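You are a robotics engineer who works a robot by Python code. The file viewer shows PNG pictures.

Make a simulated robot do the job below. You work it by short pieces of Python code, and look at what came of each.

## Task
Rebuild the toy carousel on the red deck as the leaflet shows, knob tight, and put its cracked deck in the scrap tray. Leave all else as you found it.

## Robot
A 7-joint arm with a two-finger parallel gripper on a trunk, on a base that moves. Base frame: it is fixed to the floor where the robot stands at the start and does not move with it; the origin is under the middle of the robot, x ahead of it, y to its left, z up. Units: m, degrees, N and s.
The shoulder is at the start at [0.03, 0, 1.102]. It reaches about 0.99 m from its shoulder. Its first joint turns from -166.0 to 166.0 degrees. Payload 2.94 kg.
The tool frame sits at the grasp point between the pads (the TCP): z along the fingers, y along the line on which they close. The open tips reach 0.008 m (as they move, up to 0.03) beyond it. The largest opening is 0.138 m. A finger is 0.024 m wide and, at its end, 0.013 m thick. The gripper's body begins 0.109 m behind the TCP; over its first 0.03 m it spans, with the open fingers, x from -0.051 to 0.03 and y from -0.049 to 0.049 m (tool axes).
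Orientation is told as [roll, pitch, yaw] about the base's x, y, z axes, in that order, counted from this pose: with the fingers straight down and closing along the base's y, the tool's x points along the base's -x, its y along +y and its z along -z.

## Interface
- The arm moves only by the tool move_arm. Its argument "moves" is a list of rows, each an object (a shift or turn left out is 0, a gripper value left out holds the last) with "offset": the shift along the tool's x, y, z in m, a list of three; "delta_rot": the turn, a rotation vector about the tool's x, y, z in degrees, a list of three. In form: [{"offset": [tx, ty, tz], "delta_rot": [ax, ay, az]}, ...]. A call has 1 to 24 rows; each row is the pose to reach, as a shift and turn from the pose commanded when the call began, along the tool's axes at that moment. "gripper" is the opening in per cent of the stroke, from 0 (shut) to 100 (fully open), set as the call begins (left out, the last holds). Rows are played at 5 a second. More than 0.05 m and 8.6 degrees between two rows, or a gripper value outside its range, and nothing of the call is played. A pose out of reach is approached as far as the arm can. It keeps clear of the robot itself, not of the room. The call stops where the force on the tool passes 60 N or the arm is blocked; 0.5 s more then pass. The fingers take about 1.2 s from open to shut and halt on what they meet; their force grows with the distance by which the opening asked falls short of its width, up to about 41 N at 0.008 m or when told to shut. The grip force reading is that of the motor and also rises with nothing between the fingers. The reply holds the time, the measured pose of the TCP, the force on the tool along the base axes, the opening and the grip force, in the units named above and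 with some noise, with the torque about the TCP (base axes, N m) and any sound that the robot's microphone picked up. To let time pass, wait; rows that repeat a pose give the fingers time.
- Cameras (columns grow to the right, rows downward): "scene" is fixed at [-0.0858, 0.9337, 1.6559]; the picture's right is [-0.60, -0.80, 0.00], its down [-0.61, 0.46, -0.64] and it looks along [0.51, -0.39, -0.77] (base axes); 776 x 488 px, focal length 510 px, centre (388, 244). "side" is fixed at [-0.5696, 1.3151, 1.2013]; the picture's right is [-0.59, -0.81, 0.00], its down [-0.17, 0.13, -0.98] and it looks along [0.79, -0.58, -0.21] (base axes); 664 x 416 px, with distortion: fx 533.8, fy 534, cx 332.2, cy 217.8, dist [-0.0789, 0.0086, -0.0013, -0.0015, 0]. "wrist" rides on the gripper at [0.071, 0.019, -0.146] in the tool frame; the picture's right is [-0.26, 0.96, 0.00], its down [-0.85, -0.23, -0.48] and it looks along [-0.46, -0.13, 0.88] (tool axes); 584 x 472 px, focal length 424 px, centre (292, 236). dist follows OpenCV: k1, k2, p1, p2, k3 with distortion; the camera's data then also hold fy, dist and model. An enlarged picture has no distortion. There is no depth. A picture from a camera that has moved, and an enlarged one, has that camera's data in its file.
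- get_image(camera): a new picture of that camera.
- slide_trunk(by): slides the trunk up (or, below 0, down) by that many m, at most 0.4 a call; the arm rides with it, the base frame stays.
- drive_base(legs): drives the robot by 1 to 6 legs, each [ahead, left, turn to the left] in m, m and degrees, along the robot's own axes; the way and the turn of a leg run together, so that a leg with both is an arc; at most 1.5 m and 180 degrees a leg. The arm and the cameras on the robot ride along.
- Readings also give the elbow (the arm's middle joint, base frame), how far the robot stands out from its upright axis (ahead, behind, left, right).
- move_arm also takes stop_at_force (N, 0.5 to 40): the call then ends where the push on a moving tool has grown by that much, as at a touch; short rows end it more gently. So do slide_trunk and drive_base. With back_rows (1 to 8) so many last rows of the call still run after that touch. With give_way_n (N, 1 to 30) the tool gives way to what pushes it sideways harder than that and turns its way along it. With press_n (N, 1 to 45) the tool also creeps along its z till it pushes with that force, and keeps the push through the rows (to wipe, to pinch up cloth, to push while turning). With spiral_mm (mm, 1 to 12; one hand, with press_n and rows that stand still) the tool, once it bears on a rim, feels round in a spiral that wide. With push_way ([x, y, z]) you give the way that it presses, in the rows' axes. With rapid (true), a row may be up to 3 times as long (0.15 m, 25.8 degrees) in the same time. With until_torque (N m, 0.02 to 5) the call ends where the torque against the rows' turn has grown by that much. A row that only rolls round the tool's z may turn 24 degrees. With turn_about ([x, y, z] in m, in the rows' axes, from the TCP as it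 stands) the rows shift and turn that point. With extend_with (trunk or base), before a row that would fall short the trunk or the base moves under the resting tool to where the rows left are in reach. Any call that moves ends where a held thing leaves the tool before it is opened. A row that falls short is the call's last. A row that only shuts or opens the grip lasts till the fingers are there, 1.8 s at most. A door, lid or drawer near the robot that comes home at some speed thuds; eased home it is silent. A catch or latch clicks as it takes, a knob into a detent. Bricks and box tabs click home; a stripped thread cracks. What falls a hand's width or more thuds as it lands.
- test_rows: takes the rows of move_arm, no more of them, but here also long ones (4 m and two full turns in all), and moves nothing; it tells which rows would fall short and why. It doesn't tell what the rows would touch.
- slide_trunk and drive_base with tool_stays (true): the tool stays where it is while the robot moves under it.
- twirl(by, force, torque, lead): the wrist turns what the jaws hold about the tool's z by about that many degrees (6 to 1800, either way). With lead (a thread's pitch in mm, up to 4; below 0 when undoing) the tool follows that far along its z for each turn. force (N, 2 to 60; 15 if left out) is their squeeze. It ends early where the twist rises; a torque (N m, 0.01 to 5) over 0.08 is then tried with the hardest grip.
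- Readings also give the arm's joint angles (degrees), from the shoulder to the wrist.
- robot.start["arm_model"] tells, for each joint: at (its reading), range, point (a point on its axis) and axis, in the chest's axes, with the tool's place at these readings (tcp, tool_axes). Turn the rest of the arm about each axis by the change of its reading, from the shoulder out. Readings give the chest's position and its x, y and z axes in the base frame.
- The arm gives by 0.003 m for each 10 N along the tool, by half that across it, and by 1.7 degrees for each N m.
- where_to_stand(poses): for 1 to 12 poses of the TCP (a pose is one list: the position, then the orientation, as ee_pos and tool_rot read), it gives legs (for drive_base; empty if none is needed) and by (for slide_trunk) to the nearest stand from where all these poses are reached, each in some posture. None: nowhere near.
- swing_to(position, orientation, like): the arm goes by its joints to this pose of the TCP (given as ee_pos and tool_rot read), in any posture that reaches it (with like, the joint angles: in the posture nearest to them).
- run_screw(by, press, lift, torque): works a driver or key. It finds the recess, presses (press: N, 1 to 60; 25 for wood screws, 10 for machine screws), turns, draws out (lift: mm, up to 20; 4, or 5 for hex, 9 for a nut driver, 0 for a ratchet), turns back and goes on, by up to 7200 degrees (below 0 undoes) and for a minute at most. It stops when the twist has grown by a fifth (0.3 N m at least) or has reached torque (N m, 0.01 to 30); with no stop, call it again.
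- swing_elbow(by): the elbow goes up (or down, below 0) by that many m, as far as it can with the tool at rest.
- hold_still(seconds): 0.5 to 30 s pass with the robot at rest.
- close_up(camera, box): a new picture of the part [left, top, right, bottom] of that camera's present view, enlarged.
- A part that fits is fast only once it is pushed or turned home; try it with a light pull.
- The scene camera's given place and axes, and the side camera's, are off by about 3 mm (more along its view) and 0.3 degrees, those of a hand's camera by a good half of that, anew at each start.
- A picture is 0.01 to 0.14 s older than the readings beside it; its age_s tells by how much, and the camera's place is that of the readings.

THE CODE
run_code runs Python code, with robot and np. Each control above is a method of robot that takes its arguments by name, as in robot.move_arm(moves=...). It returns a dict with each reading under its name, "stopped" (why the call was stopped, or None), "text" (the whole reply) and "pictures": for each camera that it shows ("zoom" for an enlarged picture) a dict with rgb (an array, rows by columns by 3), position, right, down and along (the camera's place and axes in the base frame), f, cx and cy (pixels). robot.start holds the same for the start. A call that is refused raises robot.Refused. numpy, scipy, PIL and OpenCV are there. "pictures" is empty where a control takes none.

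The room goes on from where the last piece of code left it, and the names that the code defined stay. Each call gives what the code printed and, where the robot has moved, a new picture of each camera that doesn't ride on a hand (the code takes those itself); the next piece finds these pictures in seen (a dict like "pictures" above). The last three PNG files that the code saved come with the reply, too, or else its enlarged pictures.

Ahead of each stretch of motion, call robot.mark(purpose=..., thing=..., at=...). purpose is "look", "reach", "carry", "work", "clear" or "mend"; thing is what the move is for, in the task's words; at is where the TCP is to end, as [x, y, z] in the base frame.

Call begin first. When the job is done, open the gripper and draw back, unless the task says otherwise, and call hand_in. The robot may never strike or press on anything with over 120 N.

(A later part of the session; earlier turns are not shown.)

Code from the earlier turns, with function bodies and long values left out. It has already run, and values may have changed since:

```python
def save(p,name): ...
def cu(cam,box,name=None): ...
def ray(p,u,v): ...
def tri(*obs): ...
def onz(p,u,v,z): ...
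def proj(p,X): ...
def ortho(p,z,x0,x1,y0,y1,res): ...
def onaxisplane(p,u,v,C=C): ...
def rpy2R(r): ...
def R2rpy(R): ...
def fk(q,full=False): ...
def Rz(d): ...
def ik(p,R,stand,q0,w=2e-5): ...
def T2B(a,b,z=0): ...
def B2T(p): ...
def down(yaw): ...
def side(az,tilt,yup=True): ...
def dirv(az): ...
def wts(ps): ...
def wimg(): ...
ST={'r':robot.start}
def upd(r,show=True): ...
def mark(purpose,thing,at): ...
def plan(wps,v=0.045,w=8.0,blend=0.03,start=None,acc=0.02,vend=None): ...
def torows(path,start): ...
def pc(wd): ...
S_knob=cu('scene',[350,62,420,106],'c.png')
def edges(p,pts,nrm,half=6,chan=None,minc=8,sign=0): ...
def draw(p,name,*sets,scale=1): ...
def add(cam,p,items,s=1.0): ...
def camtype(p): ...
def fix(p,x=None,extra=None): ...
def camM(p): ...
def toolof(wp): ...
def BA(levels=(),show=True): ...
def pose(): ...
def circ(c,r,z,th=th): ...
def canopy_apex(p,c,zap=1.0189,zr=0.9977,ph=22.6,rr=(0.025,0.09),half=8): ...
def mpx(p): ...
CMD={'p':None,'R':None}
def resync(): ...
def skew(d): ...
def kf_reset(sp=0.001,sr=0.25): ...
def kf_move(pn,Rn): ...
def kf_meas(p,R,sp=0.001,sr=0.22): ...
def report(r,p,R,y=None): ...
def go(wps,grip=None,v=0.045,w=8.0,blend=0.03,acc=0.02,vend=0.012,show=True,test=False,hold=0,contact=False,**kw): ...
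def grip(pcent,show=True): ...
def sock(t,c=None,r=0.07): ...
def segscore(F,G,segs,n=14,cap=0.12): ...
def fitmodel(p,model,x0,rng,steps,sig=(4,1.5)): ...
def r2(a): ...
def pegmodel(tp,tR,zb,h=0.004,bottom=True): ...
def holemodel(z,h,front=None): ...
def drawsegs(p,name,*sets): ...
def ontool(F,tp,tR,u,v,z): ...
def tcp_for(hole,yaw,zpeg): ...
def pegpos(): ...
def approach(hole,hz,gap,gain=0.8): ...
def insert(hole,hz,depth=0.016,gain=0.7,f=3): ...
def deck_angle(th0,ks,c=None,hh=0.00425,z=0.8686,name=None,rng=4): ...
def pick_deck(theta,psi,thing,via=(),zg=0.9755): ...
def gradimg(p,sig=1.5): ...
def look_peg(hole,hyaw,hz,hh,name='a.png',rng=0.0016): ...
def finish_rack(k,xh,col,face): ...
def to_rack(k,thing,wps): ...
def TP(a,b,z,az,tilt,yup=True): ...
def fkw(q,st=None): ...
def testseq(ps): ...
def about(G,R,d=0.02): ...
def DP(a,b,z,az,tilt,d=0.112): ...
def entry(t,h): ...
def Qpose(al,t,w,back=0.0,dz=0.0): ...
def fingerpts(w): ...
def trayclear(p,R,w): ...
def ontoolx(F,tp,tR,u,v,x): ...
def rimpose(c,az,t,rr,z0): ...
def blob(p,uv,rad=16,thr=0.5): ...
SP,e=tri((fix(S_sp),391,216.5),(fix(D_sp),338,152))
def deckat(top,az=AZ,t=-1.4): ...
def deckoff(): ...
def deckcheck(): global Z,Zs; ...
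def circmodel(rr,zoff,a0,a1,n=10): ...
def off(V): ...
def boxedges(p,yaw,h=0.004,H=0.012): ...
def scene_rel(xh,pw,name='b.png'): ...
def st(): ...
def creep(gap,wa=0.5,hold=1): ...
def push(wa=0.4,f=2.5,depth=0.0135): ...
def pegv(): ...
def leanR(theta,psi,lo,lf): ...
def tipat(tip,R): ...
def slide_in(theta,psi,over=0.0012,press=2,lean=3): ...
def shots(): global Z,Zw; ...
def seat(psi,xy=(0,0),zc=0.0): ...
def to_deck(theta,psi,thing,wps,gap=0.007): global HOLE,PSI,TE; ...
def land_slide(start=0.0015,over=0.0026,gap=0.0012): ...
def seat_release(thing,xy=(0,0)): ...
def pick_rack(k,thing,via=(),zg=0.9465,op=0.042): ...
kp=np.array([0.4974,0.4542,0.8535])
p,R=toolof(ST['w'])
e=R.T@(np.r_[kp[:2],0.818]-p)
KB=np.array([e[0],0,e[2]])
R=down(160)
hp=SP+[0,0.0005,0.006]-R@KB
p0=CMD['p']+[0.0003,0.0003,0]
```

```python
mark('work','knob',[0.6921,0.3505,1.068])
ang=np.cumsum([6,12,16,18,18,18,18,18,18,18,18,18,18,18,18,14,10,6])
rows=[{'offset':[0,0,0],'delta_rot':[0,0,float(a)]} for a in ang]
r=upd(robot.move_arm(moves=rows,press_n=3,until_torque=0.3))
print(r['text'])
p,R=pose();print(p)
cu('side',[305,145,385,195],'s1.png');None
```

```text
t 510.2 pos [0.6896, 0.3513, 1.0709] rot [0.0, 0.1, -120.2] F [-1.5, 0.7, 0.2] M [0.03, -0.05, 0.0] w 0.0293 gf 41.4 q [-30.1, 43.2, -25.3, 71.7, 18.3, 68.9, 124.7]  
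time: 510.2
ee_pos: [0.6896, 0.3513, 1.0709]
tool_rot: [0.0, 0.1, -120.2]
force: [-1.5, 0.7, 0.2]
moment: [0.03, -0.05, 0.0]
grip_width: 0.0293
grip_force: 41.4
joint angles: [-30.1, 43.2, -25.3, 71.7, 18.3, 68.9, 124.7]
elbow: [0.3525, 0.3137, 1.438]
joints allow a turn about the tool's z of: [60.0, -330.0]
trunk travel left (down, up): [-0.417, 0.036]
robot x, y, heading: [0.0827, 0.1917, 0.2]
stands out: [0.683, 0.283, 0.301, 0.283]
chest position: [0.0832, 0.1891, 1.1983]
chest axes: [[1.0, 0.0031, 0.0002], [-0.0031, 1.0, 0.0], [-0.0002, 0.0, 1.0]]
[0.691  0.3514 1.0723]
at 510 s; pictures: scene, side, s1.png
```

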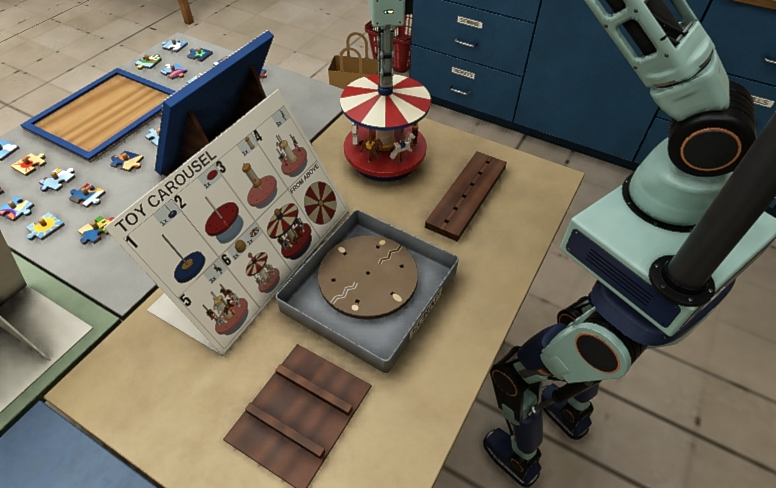

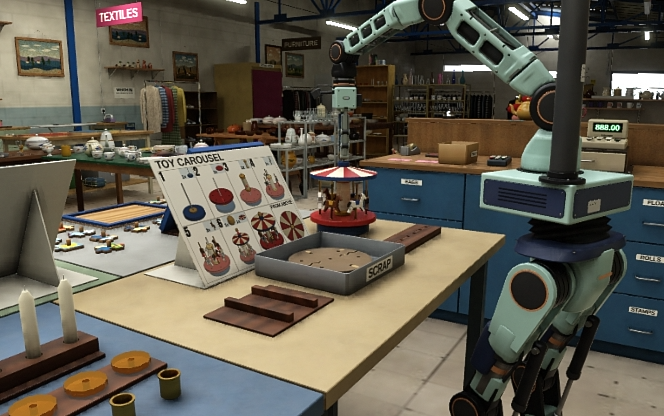

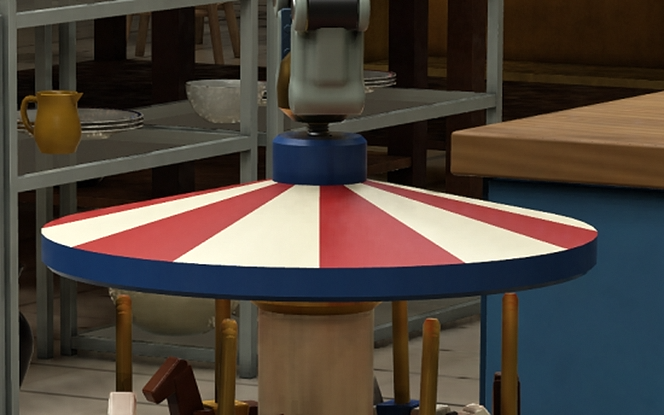

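```python
r=upd(robot.twirl(by=1800,force=20,lead=1.0,torque=0.35))
print(r['text'])
p,R=pose();print(p)
save(ST['w'],'w.png')
cu('side',[305,145,385,195],'s1.png');None
```

```text
t 573.9 pos [0.6919, 0.3517, 1.0662] rot [-0.6, 0.0, -160.0] F [0.4, 0.9, -0.4] M [-0.02, 0.02, 0.01] w 0.0447 gf 0.0 q [-33.2, 44.8, -31.3, 71.7, 23.6, 69.7, 161.4]  
time: 573.9
ee_pos: [0.6919, 0.3517, 1.0662]
tool_rot: [-0.6, 0.0, -160.0]
force: [0.4, 0.9, -0.4]
mean force: [0.18, 0.03, 0.09]
moment: [-0.02, 0.02, 0.01]
grip_width: 0.0447
grip_force: 0.0
joint angles: [-33.2, 44.8, -31.3, 71.7, 23.6, 69.7, 161.4]
elbow: [0.3534, 0.3279, 1.4303]
trunk travel left (down, up): [-0.417, 0.036]
robot x, y, heading: [0.0827, 0.1918, 0.2]
stands out: [0.705, 0.283, 0.301, 0.283]
chest position: [0.0834, 0.1892, 1.1983]
chest axes: [[1.0, 0.0031, 0.0], [-0.0031, 1.0, 0.0], [0.0, 0.0, 1.0]]
fingers rolled: 1120.0
strokes: 7
[0.6905 0.3513 1.0676]
at 574 s; pictures: scene, side, w.png, s1.png
```

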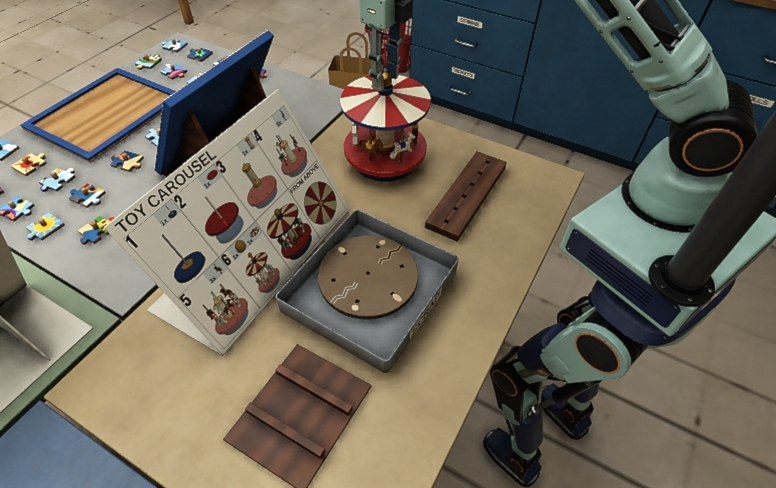

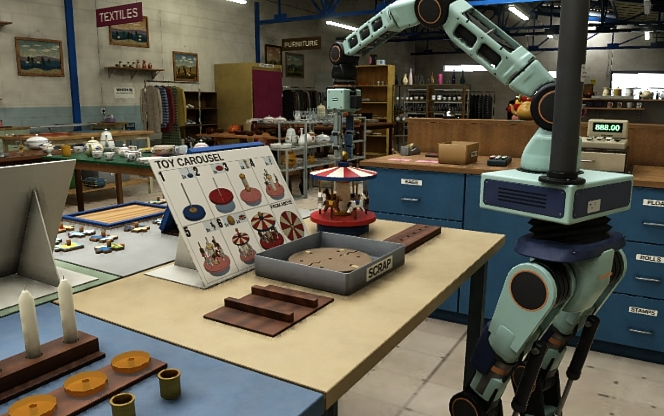

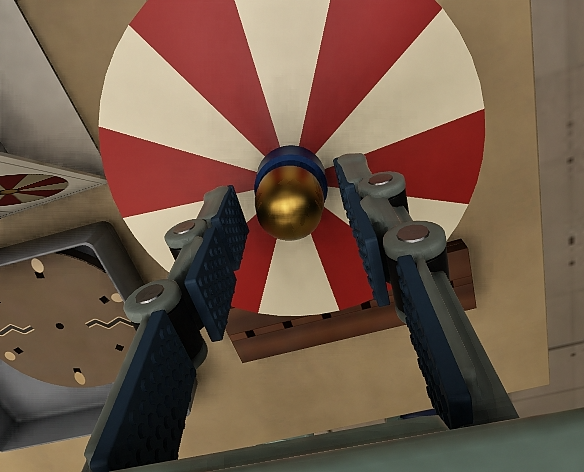

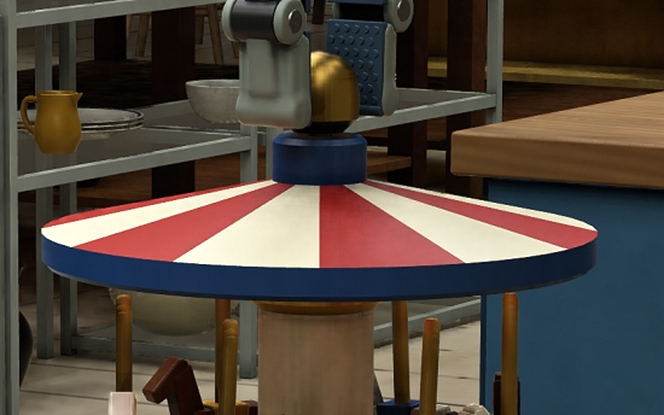

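```python
cu('side',[331,148,356,170],'s1.png');cu('scene',[368,68,404,100],'s2.png');cu('wrist',[230,130,350,250],'s3.png');None
```

```text
at 574 s; pictures: s1.png, s2.png, s3.png
```

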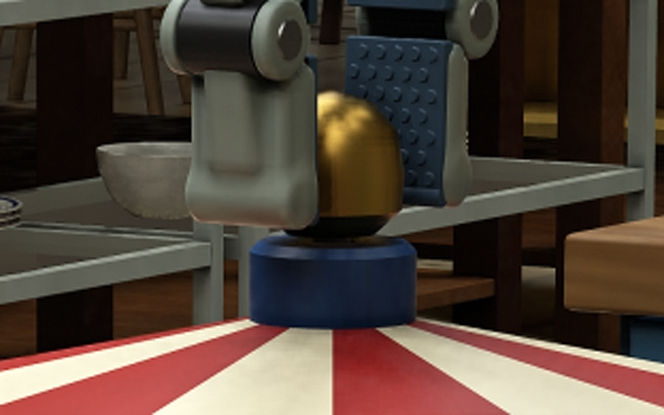

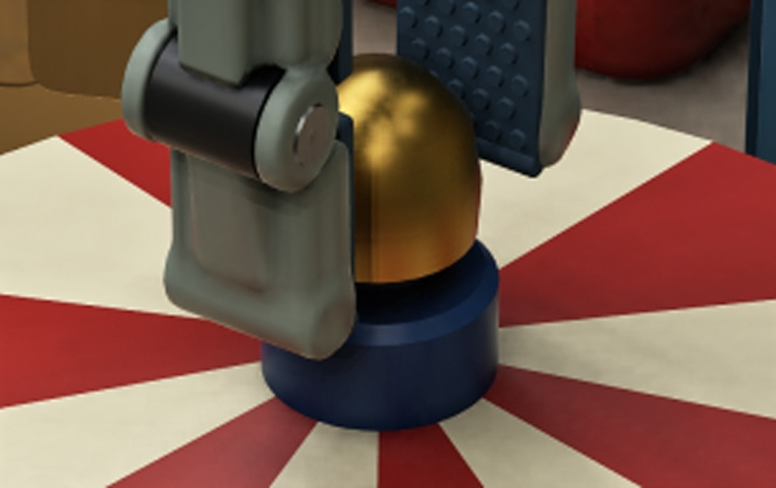

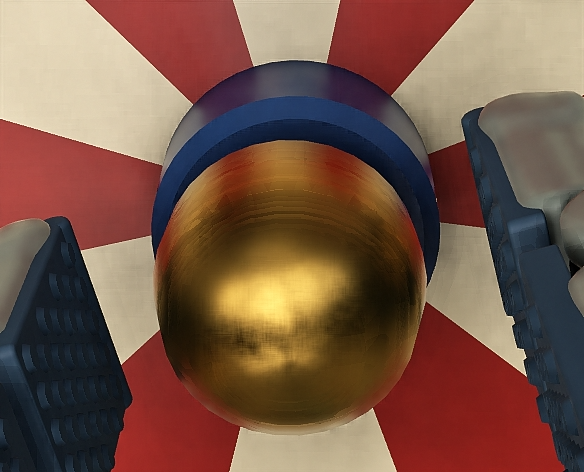

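```python
r=upd(robot.twirl(by=900,force=20,lead=1.0,torque=0.35))
print(r['text'])
p,R=pose();print(p)
save(ST['w'],'w.png')
cu('side',[331,148,356,170],'s2.png');cu('side',[305,145,385,195],'s1.png');None
```

```text
t 595.7 pos [0.6912, 0.3518, 1.0654] rot [0.1, 0.8, -61.1] F [-1.2, -0.2, 0.3] M [0.02, 0.0, 0.0] w 0.0447 gf 0.0 q [-21.2, 41.8, -10.4, 71.9, 8.4, 67.1, 71.4] STOP the twist at the wrist rose to the torque asked for
time: 595.7
ee_pos: [0.6912, 0.3518, 1.0654]
tool_rot: [0.1, 0.8, -61.1]
force: [-1.2, -0.2, 0.3]
mean force: [-0.08, -0.14, -0.17]
moment: [0.02, 0.0, 0.0]
grip_width: 0.0447
grip_force: 0.0
joint angles: [-21.2, 41.8, -10.4, 71.9, 8.4, 67.1, 71.4]
elbow: [0.3611, 0.2815, 1.4461]
trunk travel left (down, up): [-0.417, 0.036]
robot x, y, heading: [0.0827, 0.1918, 0.2]
stands out: [0.664, 0.283, 0.301, 0.283]
chest position: [0.0834, 0.1892, 1.1983]
chest axes: [[1.0, 0.0031, 0.0], [-0.0031, 1.0, 0.0], [0.0, 0.0, 1.0]]
fingers rolled: 85.0
strokes: 3
stopped: the twist at the wrist rose to the torque asked for
[0.6916 0.3511 1.0666]
at 596 s; pictures: scene, side, w.png, s2.png, s1.png
```

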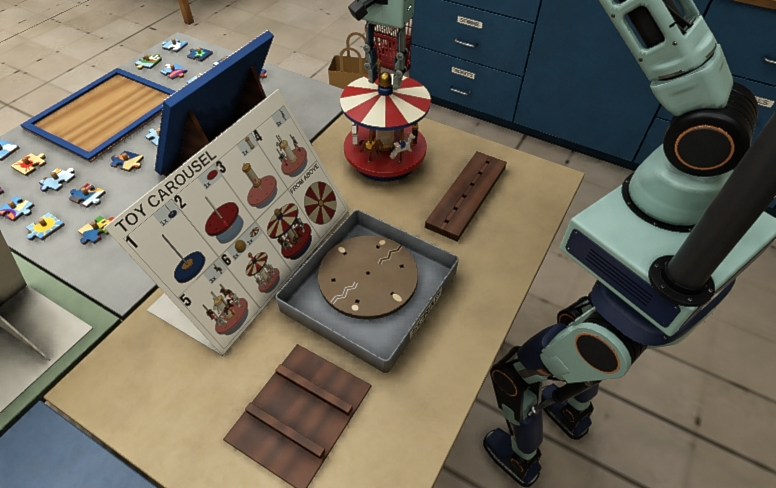

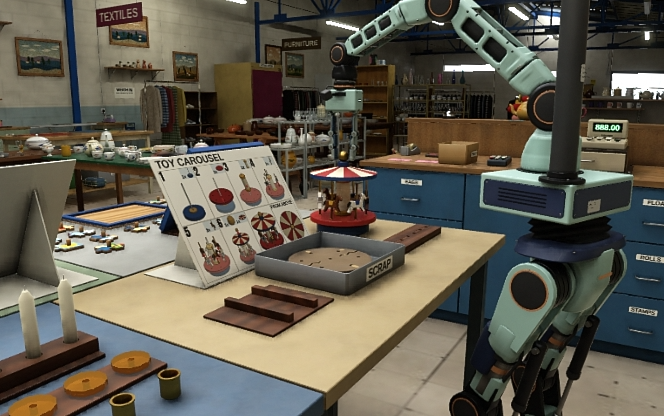

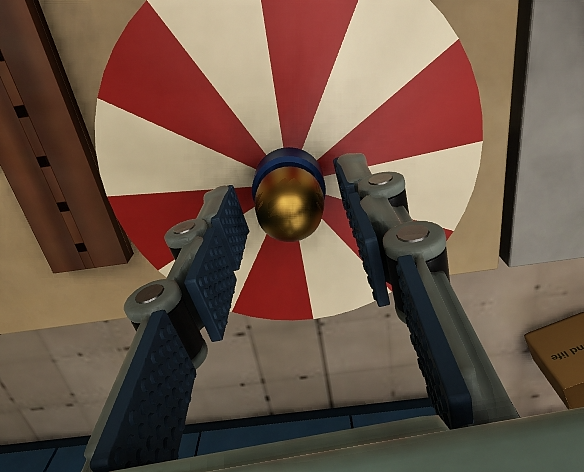

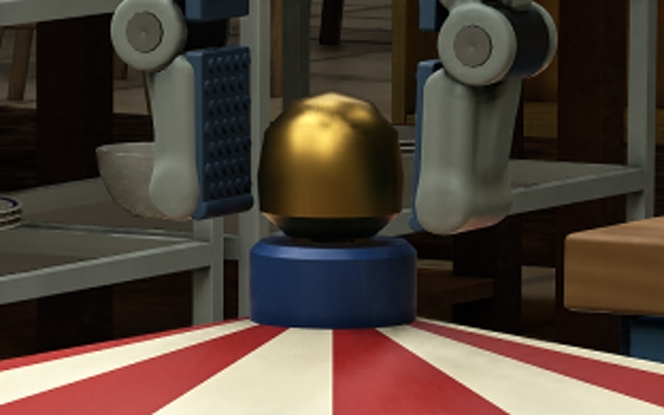

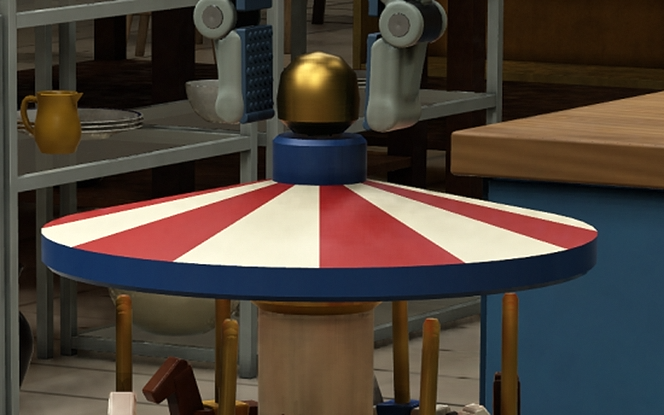

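```python
import os,glob,cv2
from PIL import Image
print([(f,int(os.path.getmtime(f))%100000) for f in sorted(glob.glob('*.png'),key=os.path.getmtime)])
a=robot.start['pictures']['side']['rgb'];b=robot.get_image(camera='side')['pictures']['side']['rgb']
def crop(x,box,k):
    l,t,r_,b_=box;return cv2.resize(x[t:b_,l:r_],None,fx=k,fy=k,interpolation=cv2.INTER_CUBIC)
Image.fromarray(np.hstack([crop(a,[328,142,360,178],14),crop(b,[328,142,360,178],14)])).save('cmp.png')
a2=robot.start['pictures']['scene']['rgb'];b2=robot.get_image(camera='scene')['pictures']['scene']['rgb']
Image.fromarray(np.hstack([crop(a2,[368,64,404,104],12),crop(b2,[368,64,404,104],12)])).save('cmp2.png')
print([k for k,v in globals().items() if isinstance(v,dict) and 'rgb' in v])
```

```text
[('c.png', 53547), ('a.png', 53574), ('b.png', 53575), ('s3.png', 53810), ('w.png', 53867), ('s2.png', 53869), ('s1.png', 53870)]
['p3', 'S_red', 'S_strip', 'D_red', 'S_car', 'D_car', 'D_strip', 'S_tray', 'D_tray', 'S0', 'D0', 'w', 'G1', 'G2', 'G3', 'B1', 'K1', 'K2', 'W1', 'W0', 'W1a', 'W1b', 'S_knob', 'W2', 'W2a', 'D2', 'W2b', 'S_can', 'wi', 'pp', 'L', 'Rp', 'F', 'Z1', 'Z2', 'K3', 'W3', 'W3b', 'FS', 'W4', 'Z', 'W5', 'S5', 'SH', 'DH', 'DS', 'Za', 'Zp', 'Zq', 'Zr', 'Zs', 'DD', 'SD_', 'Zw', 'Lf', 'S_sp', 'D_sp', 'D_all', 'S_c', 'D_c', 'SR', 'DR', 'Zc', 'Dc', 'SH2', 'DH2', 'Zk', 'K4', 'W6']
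at 596 s; pictures: cmp.png, cmp2.png
```

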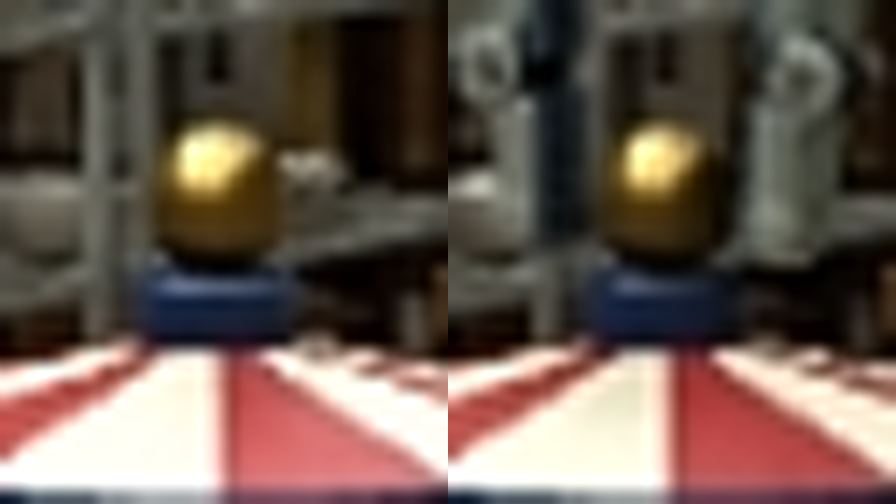

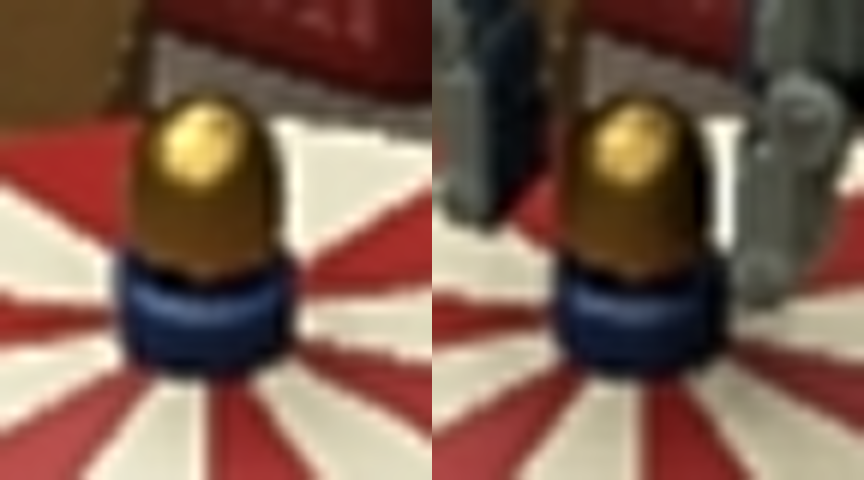

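```python
print({k:S_knob[k] for k in S_knob if k!='rgb'},S_knob['rgb'].shape)
now=cu('side',[305,145,385,195]);print({k:now[k] for k in now if k!='rgb'})
if abs(now['f']-S_knob['f'])<1:
    Image.fromarray(np.hstack([crop(S_knob['rgb'],[260,35,380,195],4),crop(now['rgb'],[260,35,380,195],4)])).save('cmp.png')
else: save(S_knob,'cmp.png')
```

```text
{'position': array([-0.0858,  0.9337,  1.6559]), 'right': array([-0.6035, -0.7974,  0.    ]), 'down': array([-0.612 ,  0.4632, -0.641 ]), 'along': array([ 0.5111, -0.3868, -0.7676]), 'f': 5650.6, 'cx': 421.3, 'cy': 2017.7, 'age_s': 0.088} (488, 776, 3)
{'position': array([-0.5696,  1.3151,  1.2013]), 'right': array([-0.5909, -0.8067,  0.    ]), 'down': array([-0.1722,  0.1261, -0.977 ]), 'along': array([ 0.7882, -0.5773, -0.2134]), 'f': 4421.0, 'cx': 225.1, 'cy': 603.9, 'age_s': 0.057}
at 596 s; pictures: cmp.png
```

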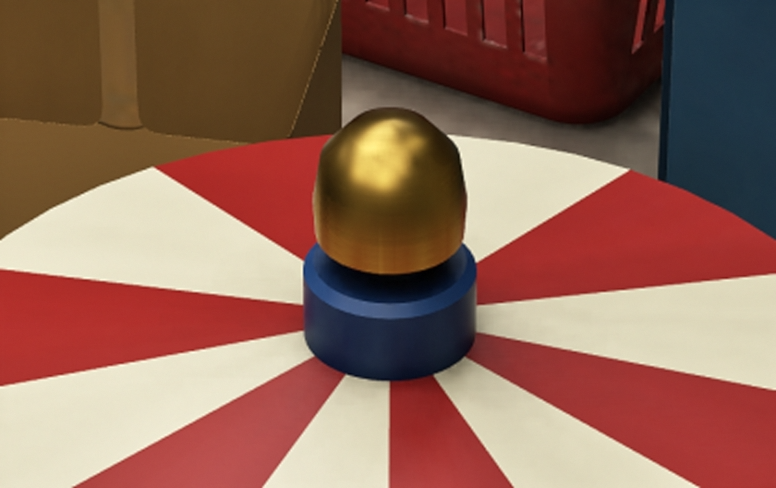

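```python
k=5650.6/510;l=388-421.3/k;t=244-2017.7/k;print(l,t,776/k,488/k)
now=cu('scene',[350,62,420,106]);print(now['f'],now['cx'],now['cy'])
Image.fromarray(np.hstack([crop(S_knob['rgb'],[290,90,490,400],2.5),crop(now['rgb'],[290,90,490,400],2.5)])).save('cmp.png')
for n in ['S_car','D_car','S0','D0','S_can','D2']:
    v=globals()[n];print(n,v['position'],v['f'],v['cx'],v['cy'])
```

```text
349.9751884755601 61.89066647789616 70.03857997380808 44.04488018971436
5650.6 421.3 2017.7
S_car [-0.0858  0.9337  1.6559] 1776.7 398.5 658.8
D_car [-0.5696  1.3151  1.2013] 2104.4 281.1 307.3
S0 [-0.0858  0.9337  1.6559] 509.7 388.0 244.0
D0 [-0.5696  1.3151  1.2013] 533.8 332.2 217.8
S_can [-0.0858  0.9337  1.6559] 3605.0 402.1 1258.9
D2 [-0.5696  1.3151  1.2013] 2939.4 260.9 595.4
at 596 s; pictures: cmp.png
```

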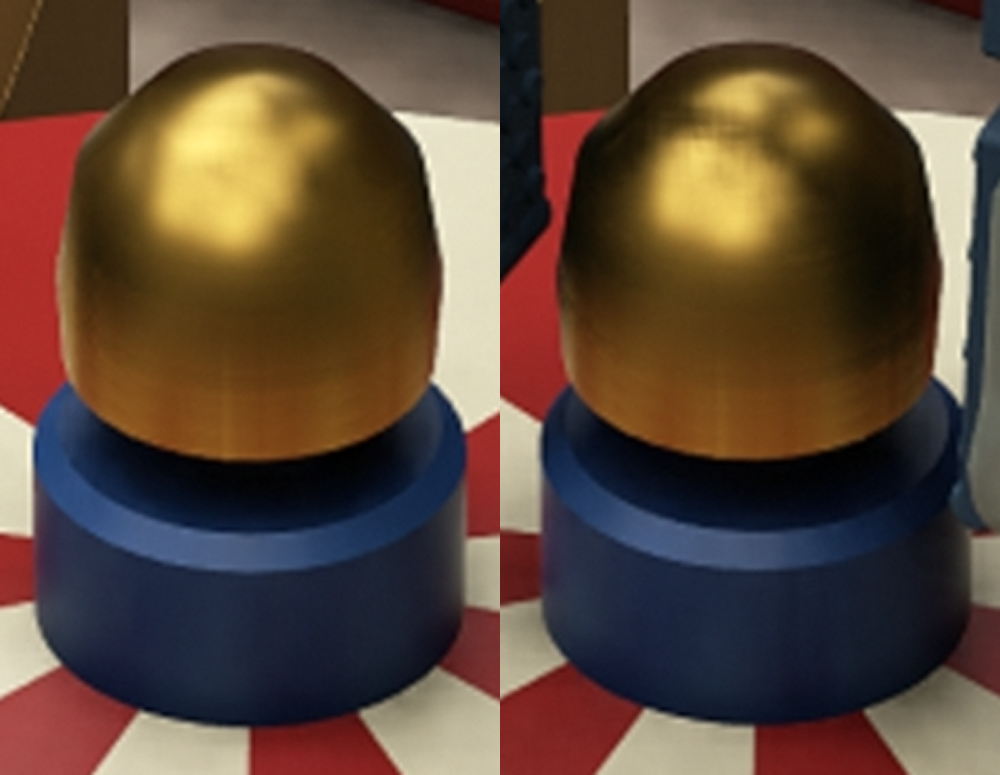

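```python
kf_reset()
p0=CMD['p'].copy()
end=np.array([0.56,0.28,1.20])
mark('clear','knob',end)
r=go([(p0+[0,0,0.075],None),(end,None)],grip=pc(0.07))
cu('side',[295,140,395,240],'s1.png');cu('scene',[325,62,445,190],'s2.png');cu('scene',[265,195,470,380],'s3.png');None
```

```text
t 598.0 p [0.56   0.2784 1.201 ] rpy [  0.13   0.87 -61.02] err [ 0.  -1.6  1. ] [0.12 0.13 0.09] F [0.0, -0.9, -0.5] M [0.01, 0.0, 0.02] w 0.0705 0.2 q [-22  13 -13  95   4  73  69]
at 598 s; pictures: scene, side, s1.png, s2.png, s3.png
```

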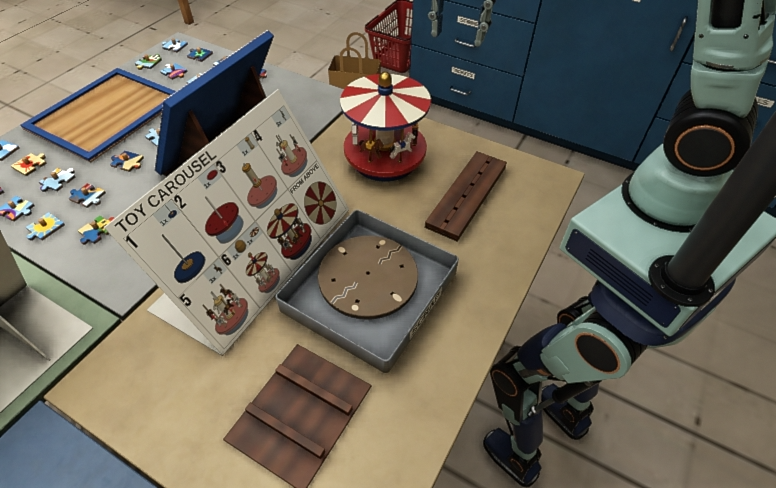

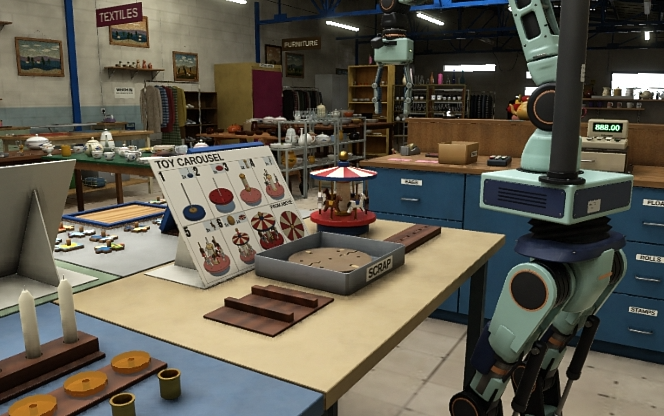

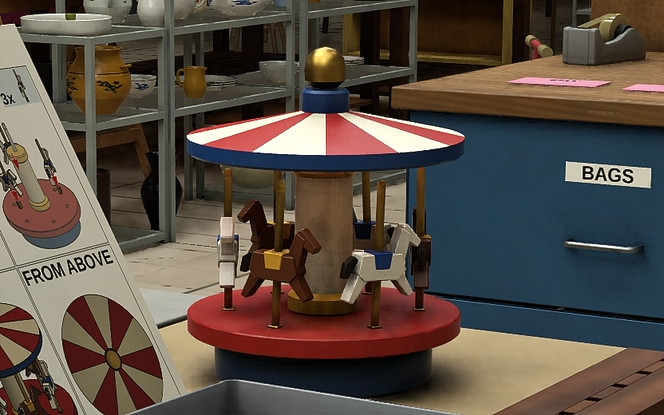

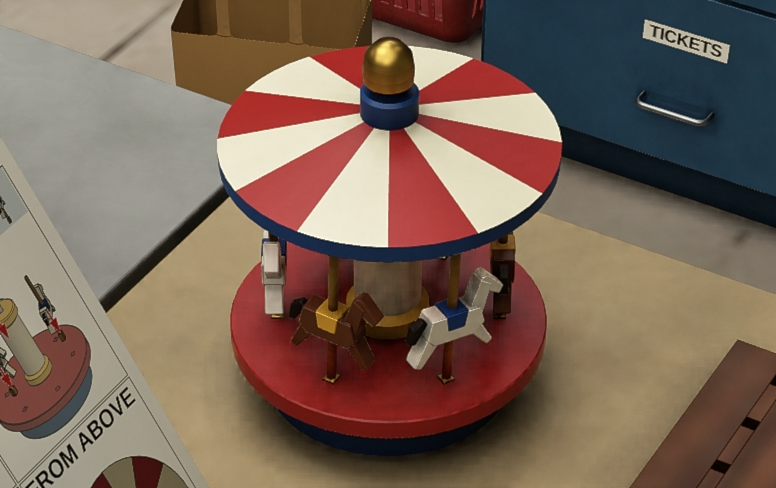

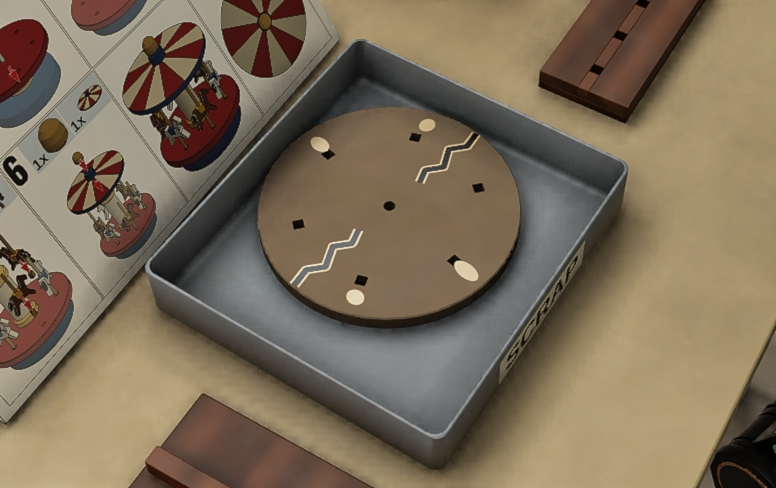

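```python
a=robot.start['pictures']['scene']['rgb'];b=robot.get_image(camera='scene')['pictures']['scene']['rgb']
Image.fromarray(np.vstack([a,b])).save('cmp.png')
cu('side',[145,140,315,290],'s1.png');cu('scene',[195,135,350,340],'s2.png');None
```

```text
at 598 s; pictures: cmp.png, s1.png, s2.png
```

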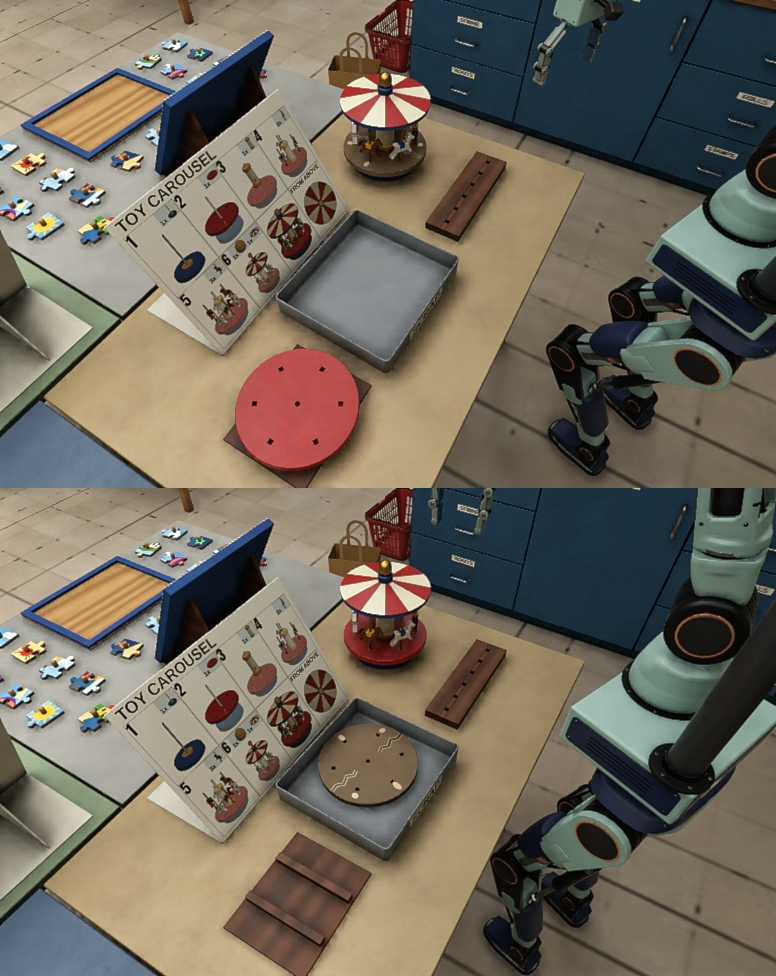

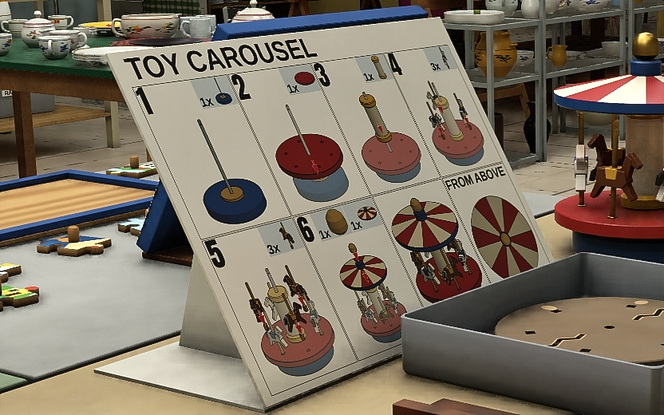

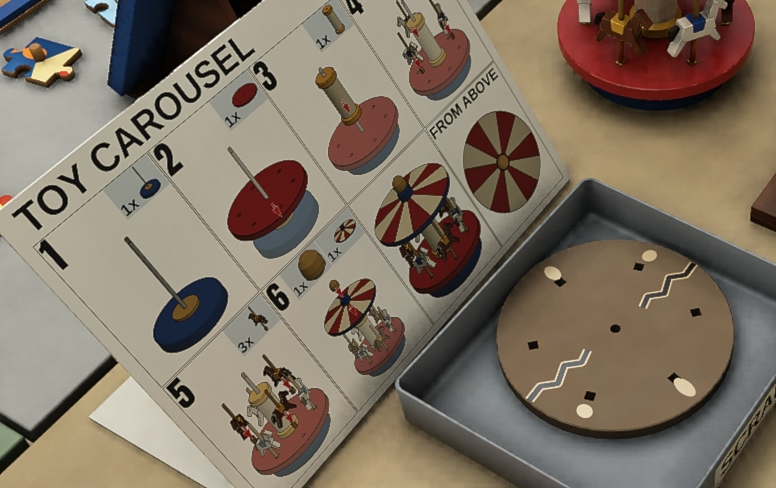

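Request:
hand_in()

```text
Handed in.
```

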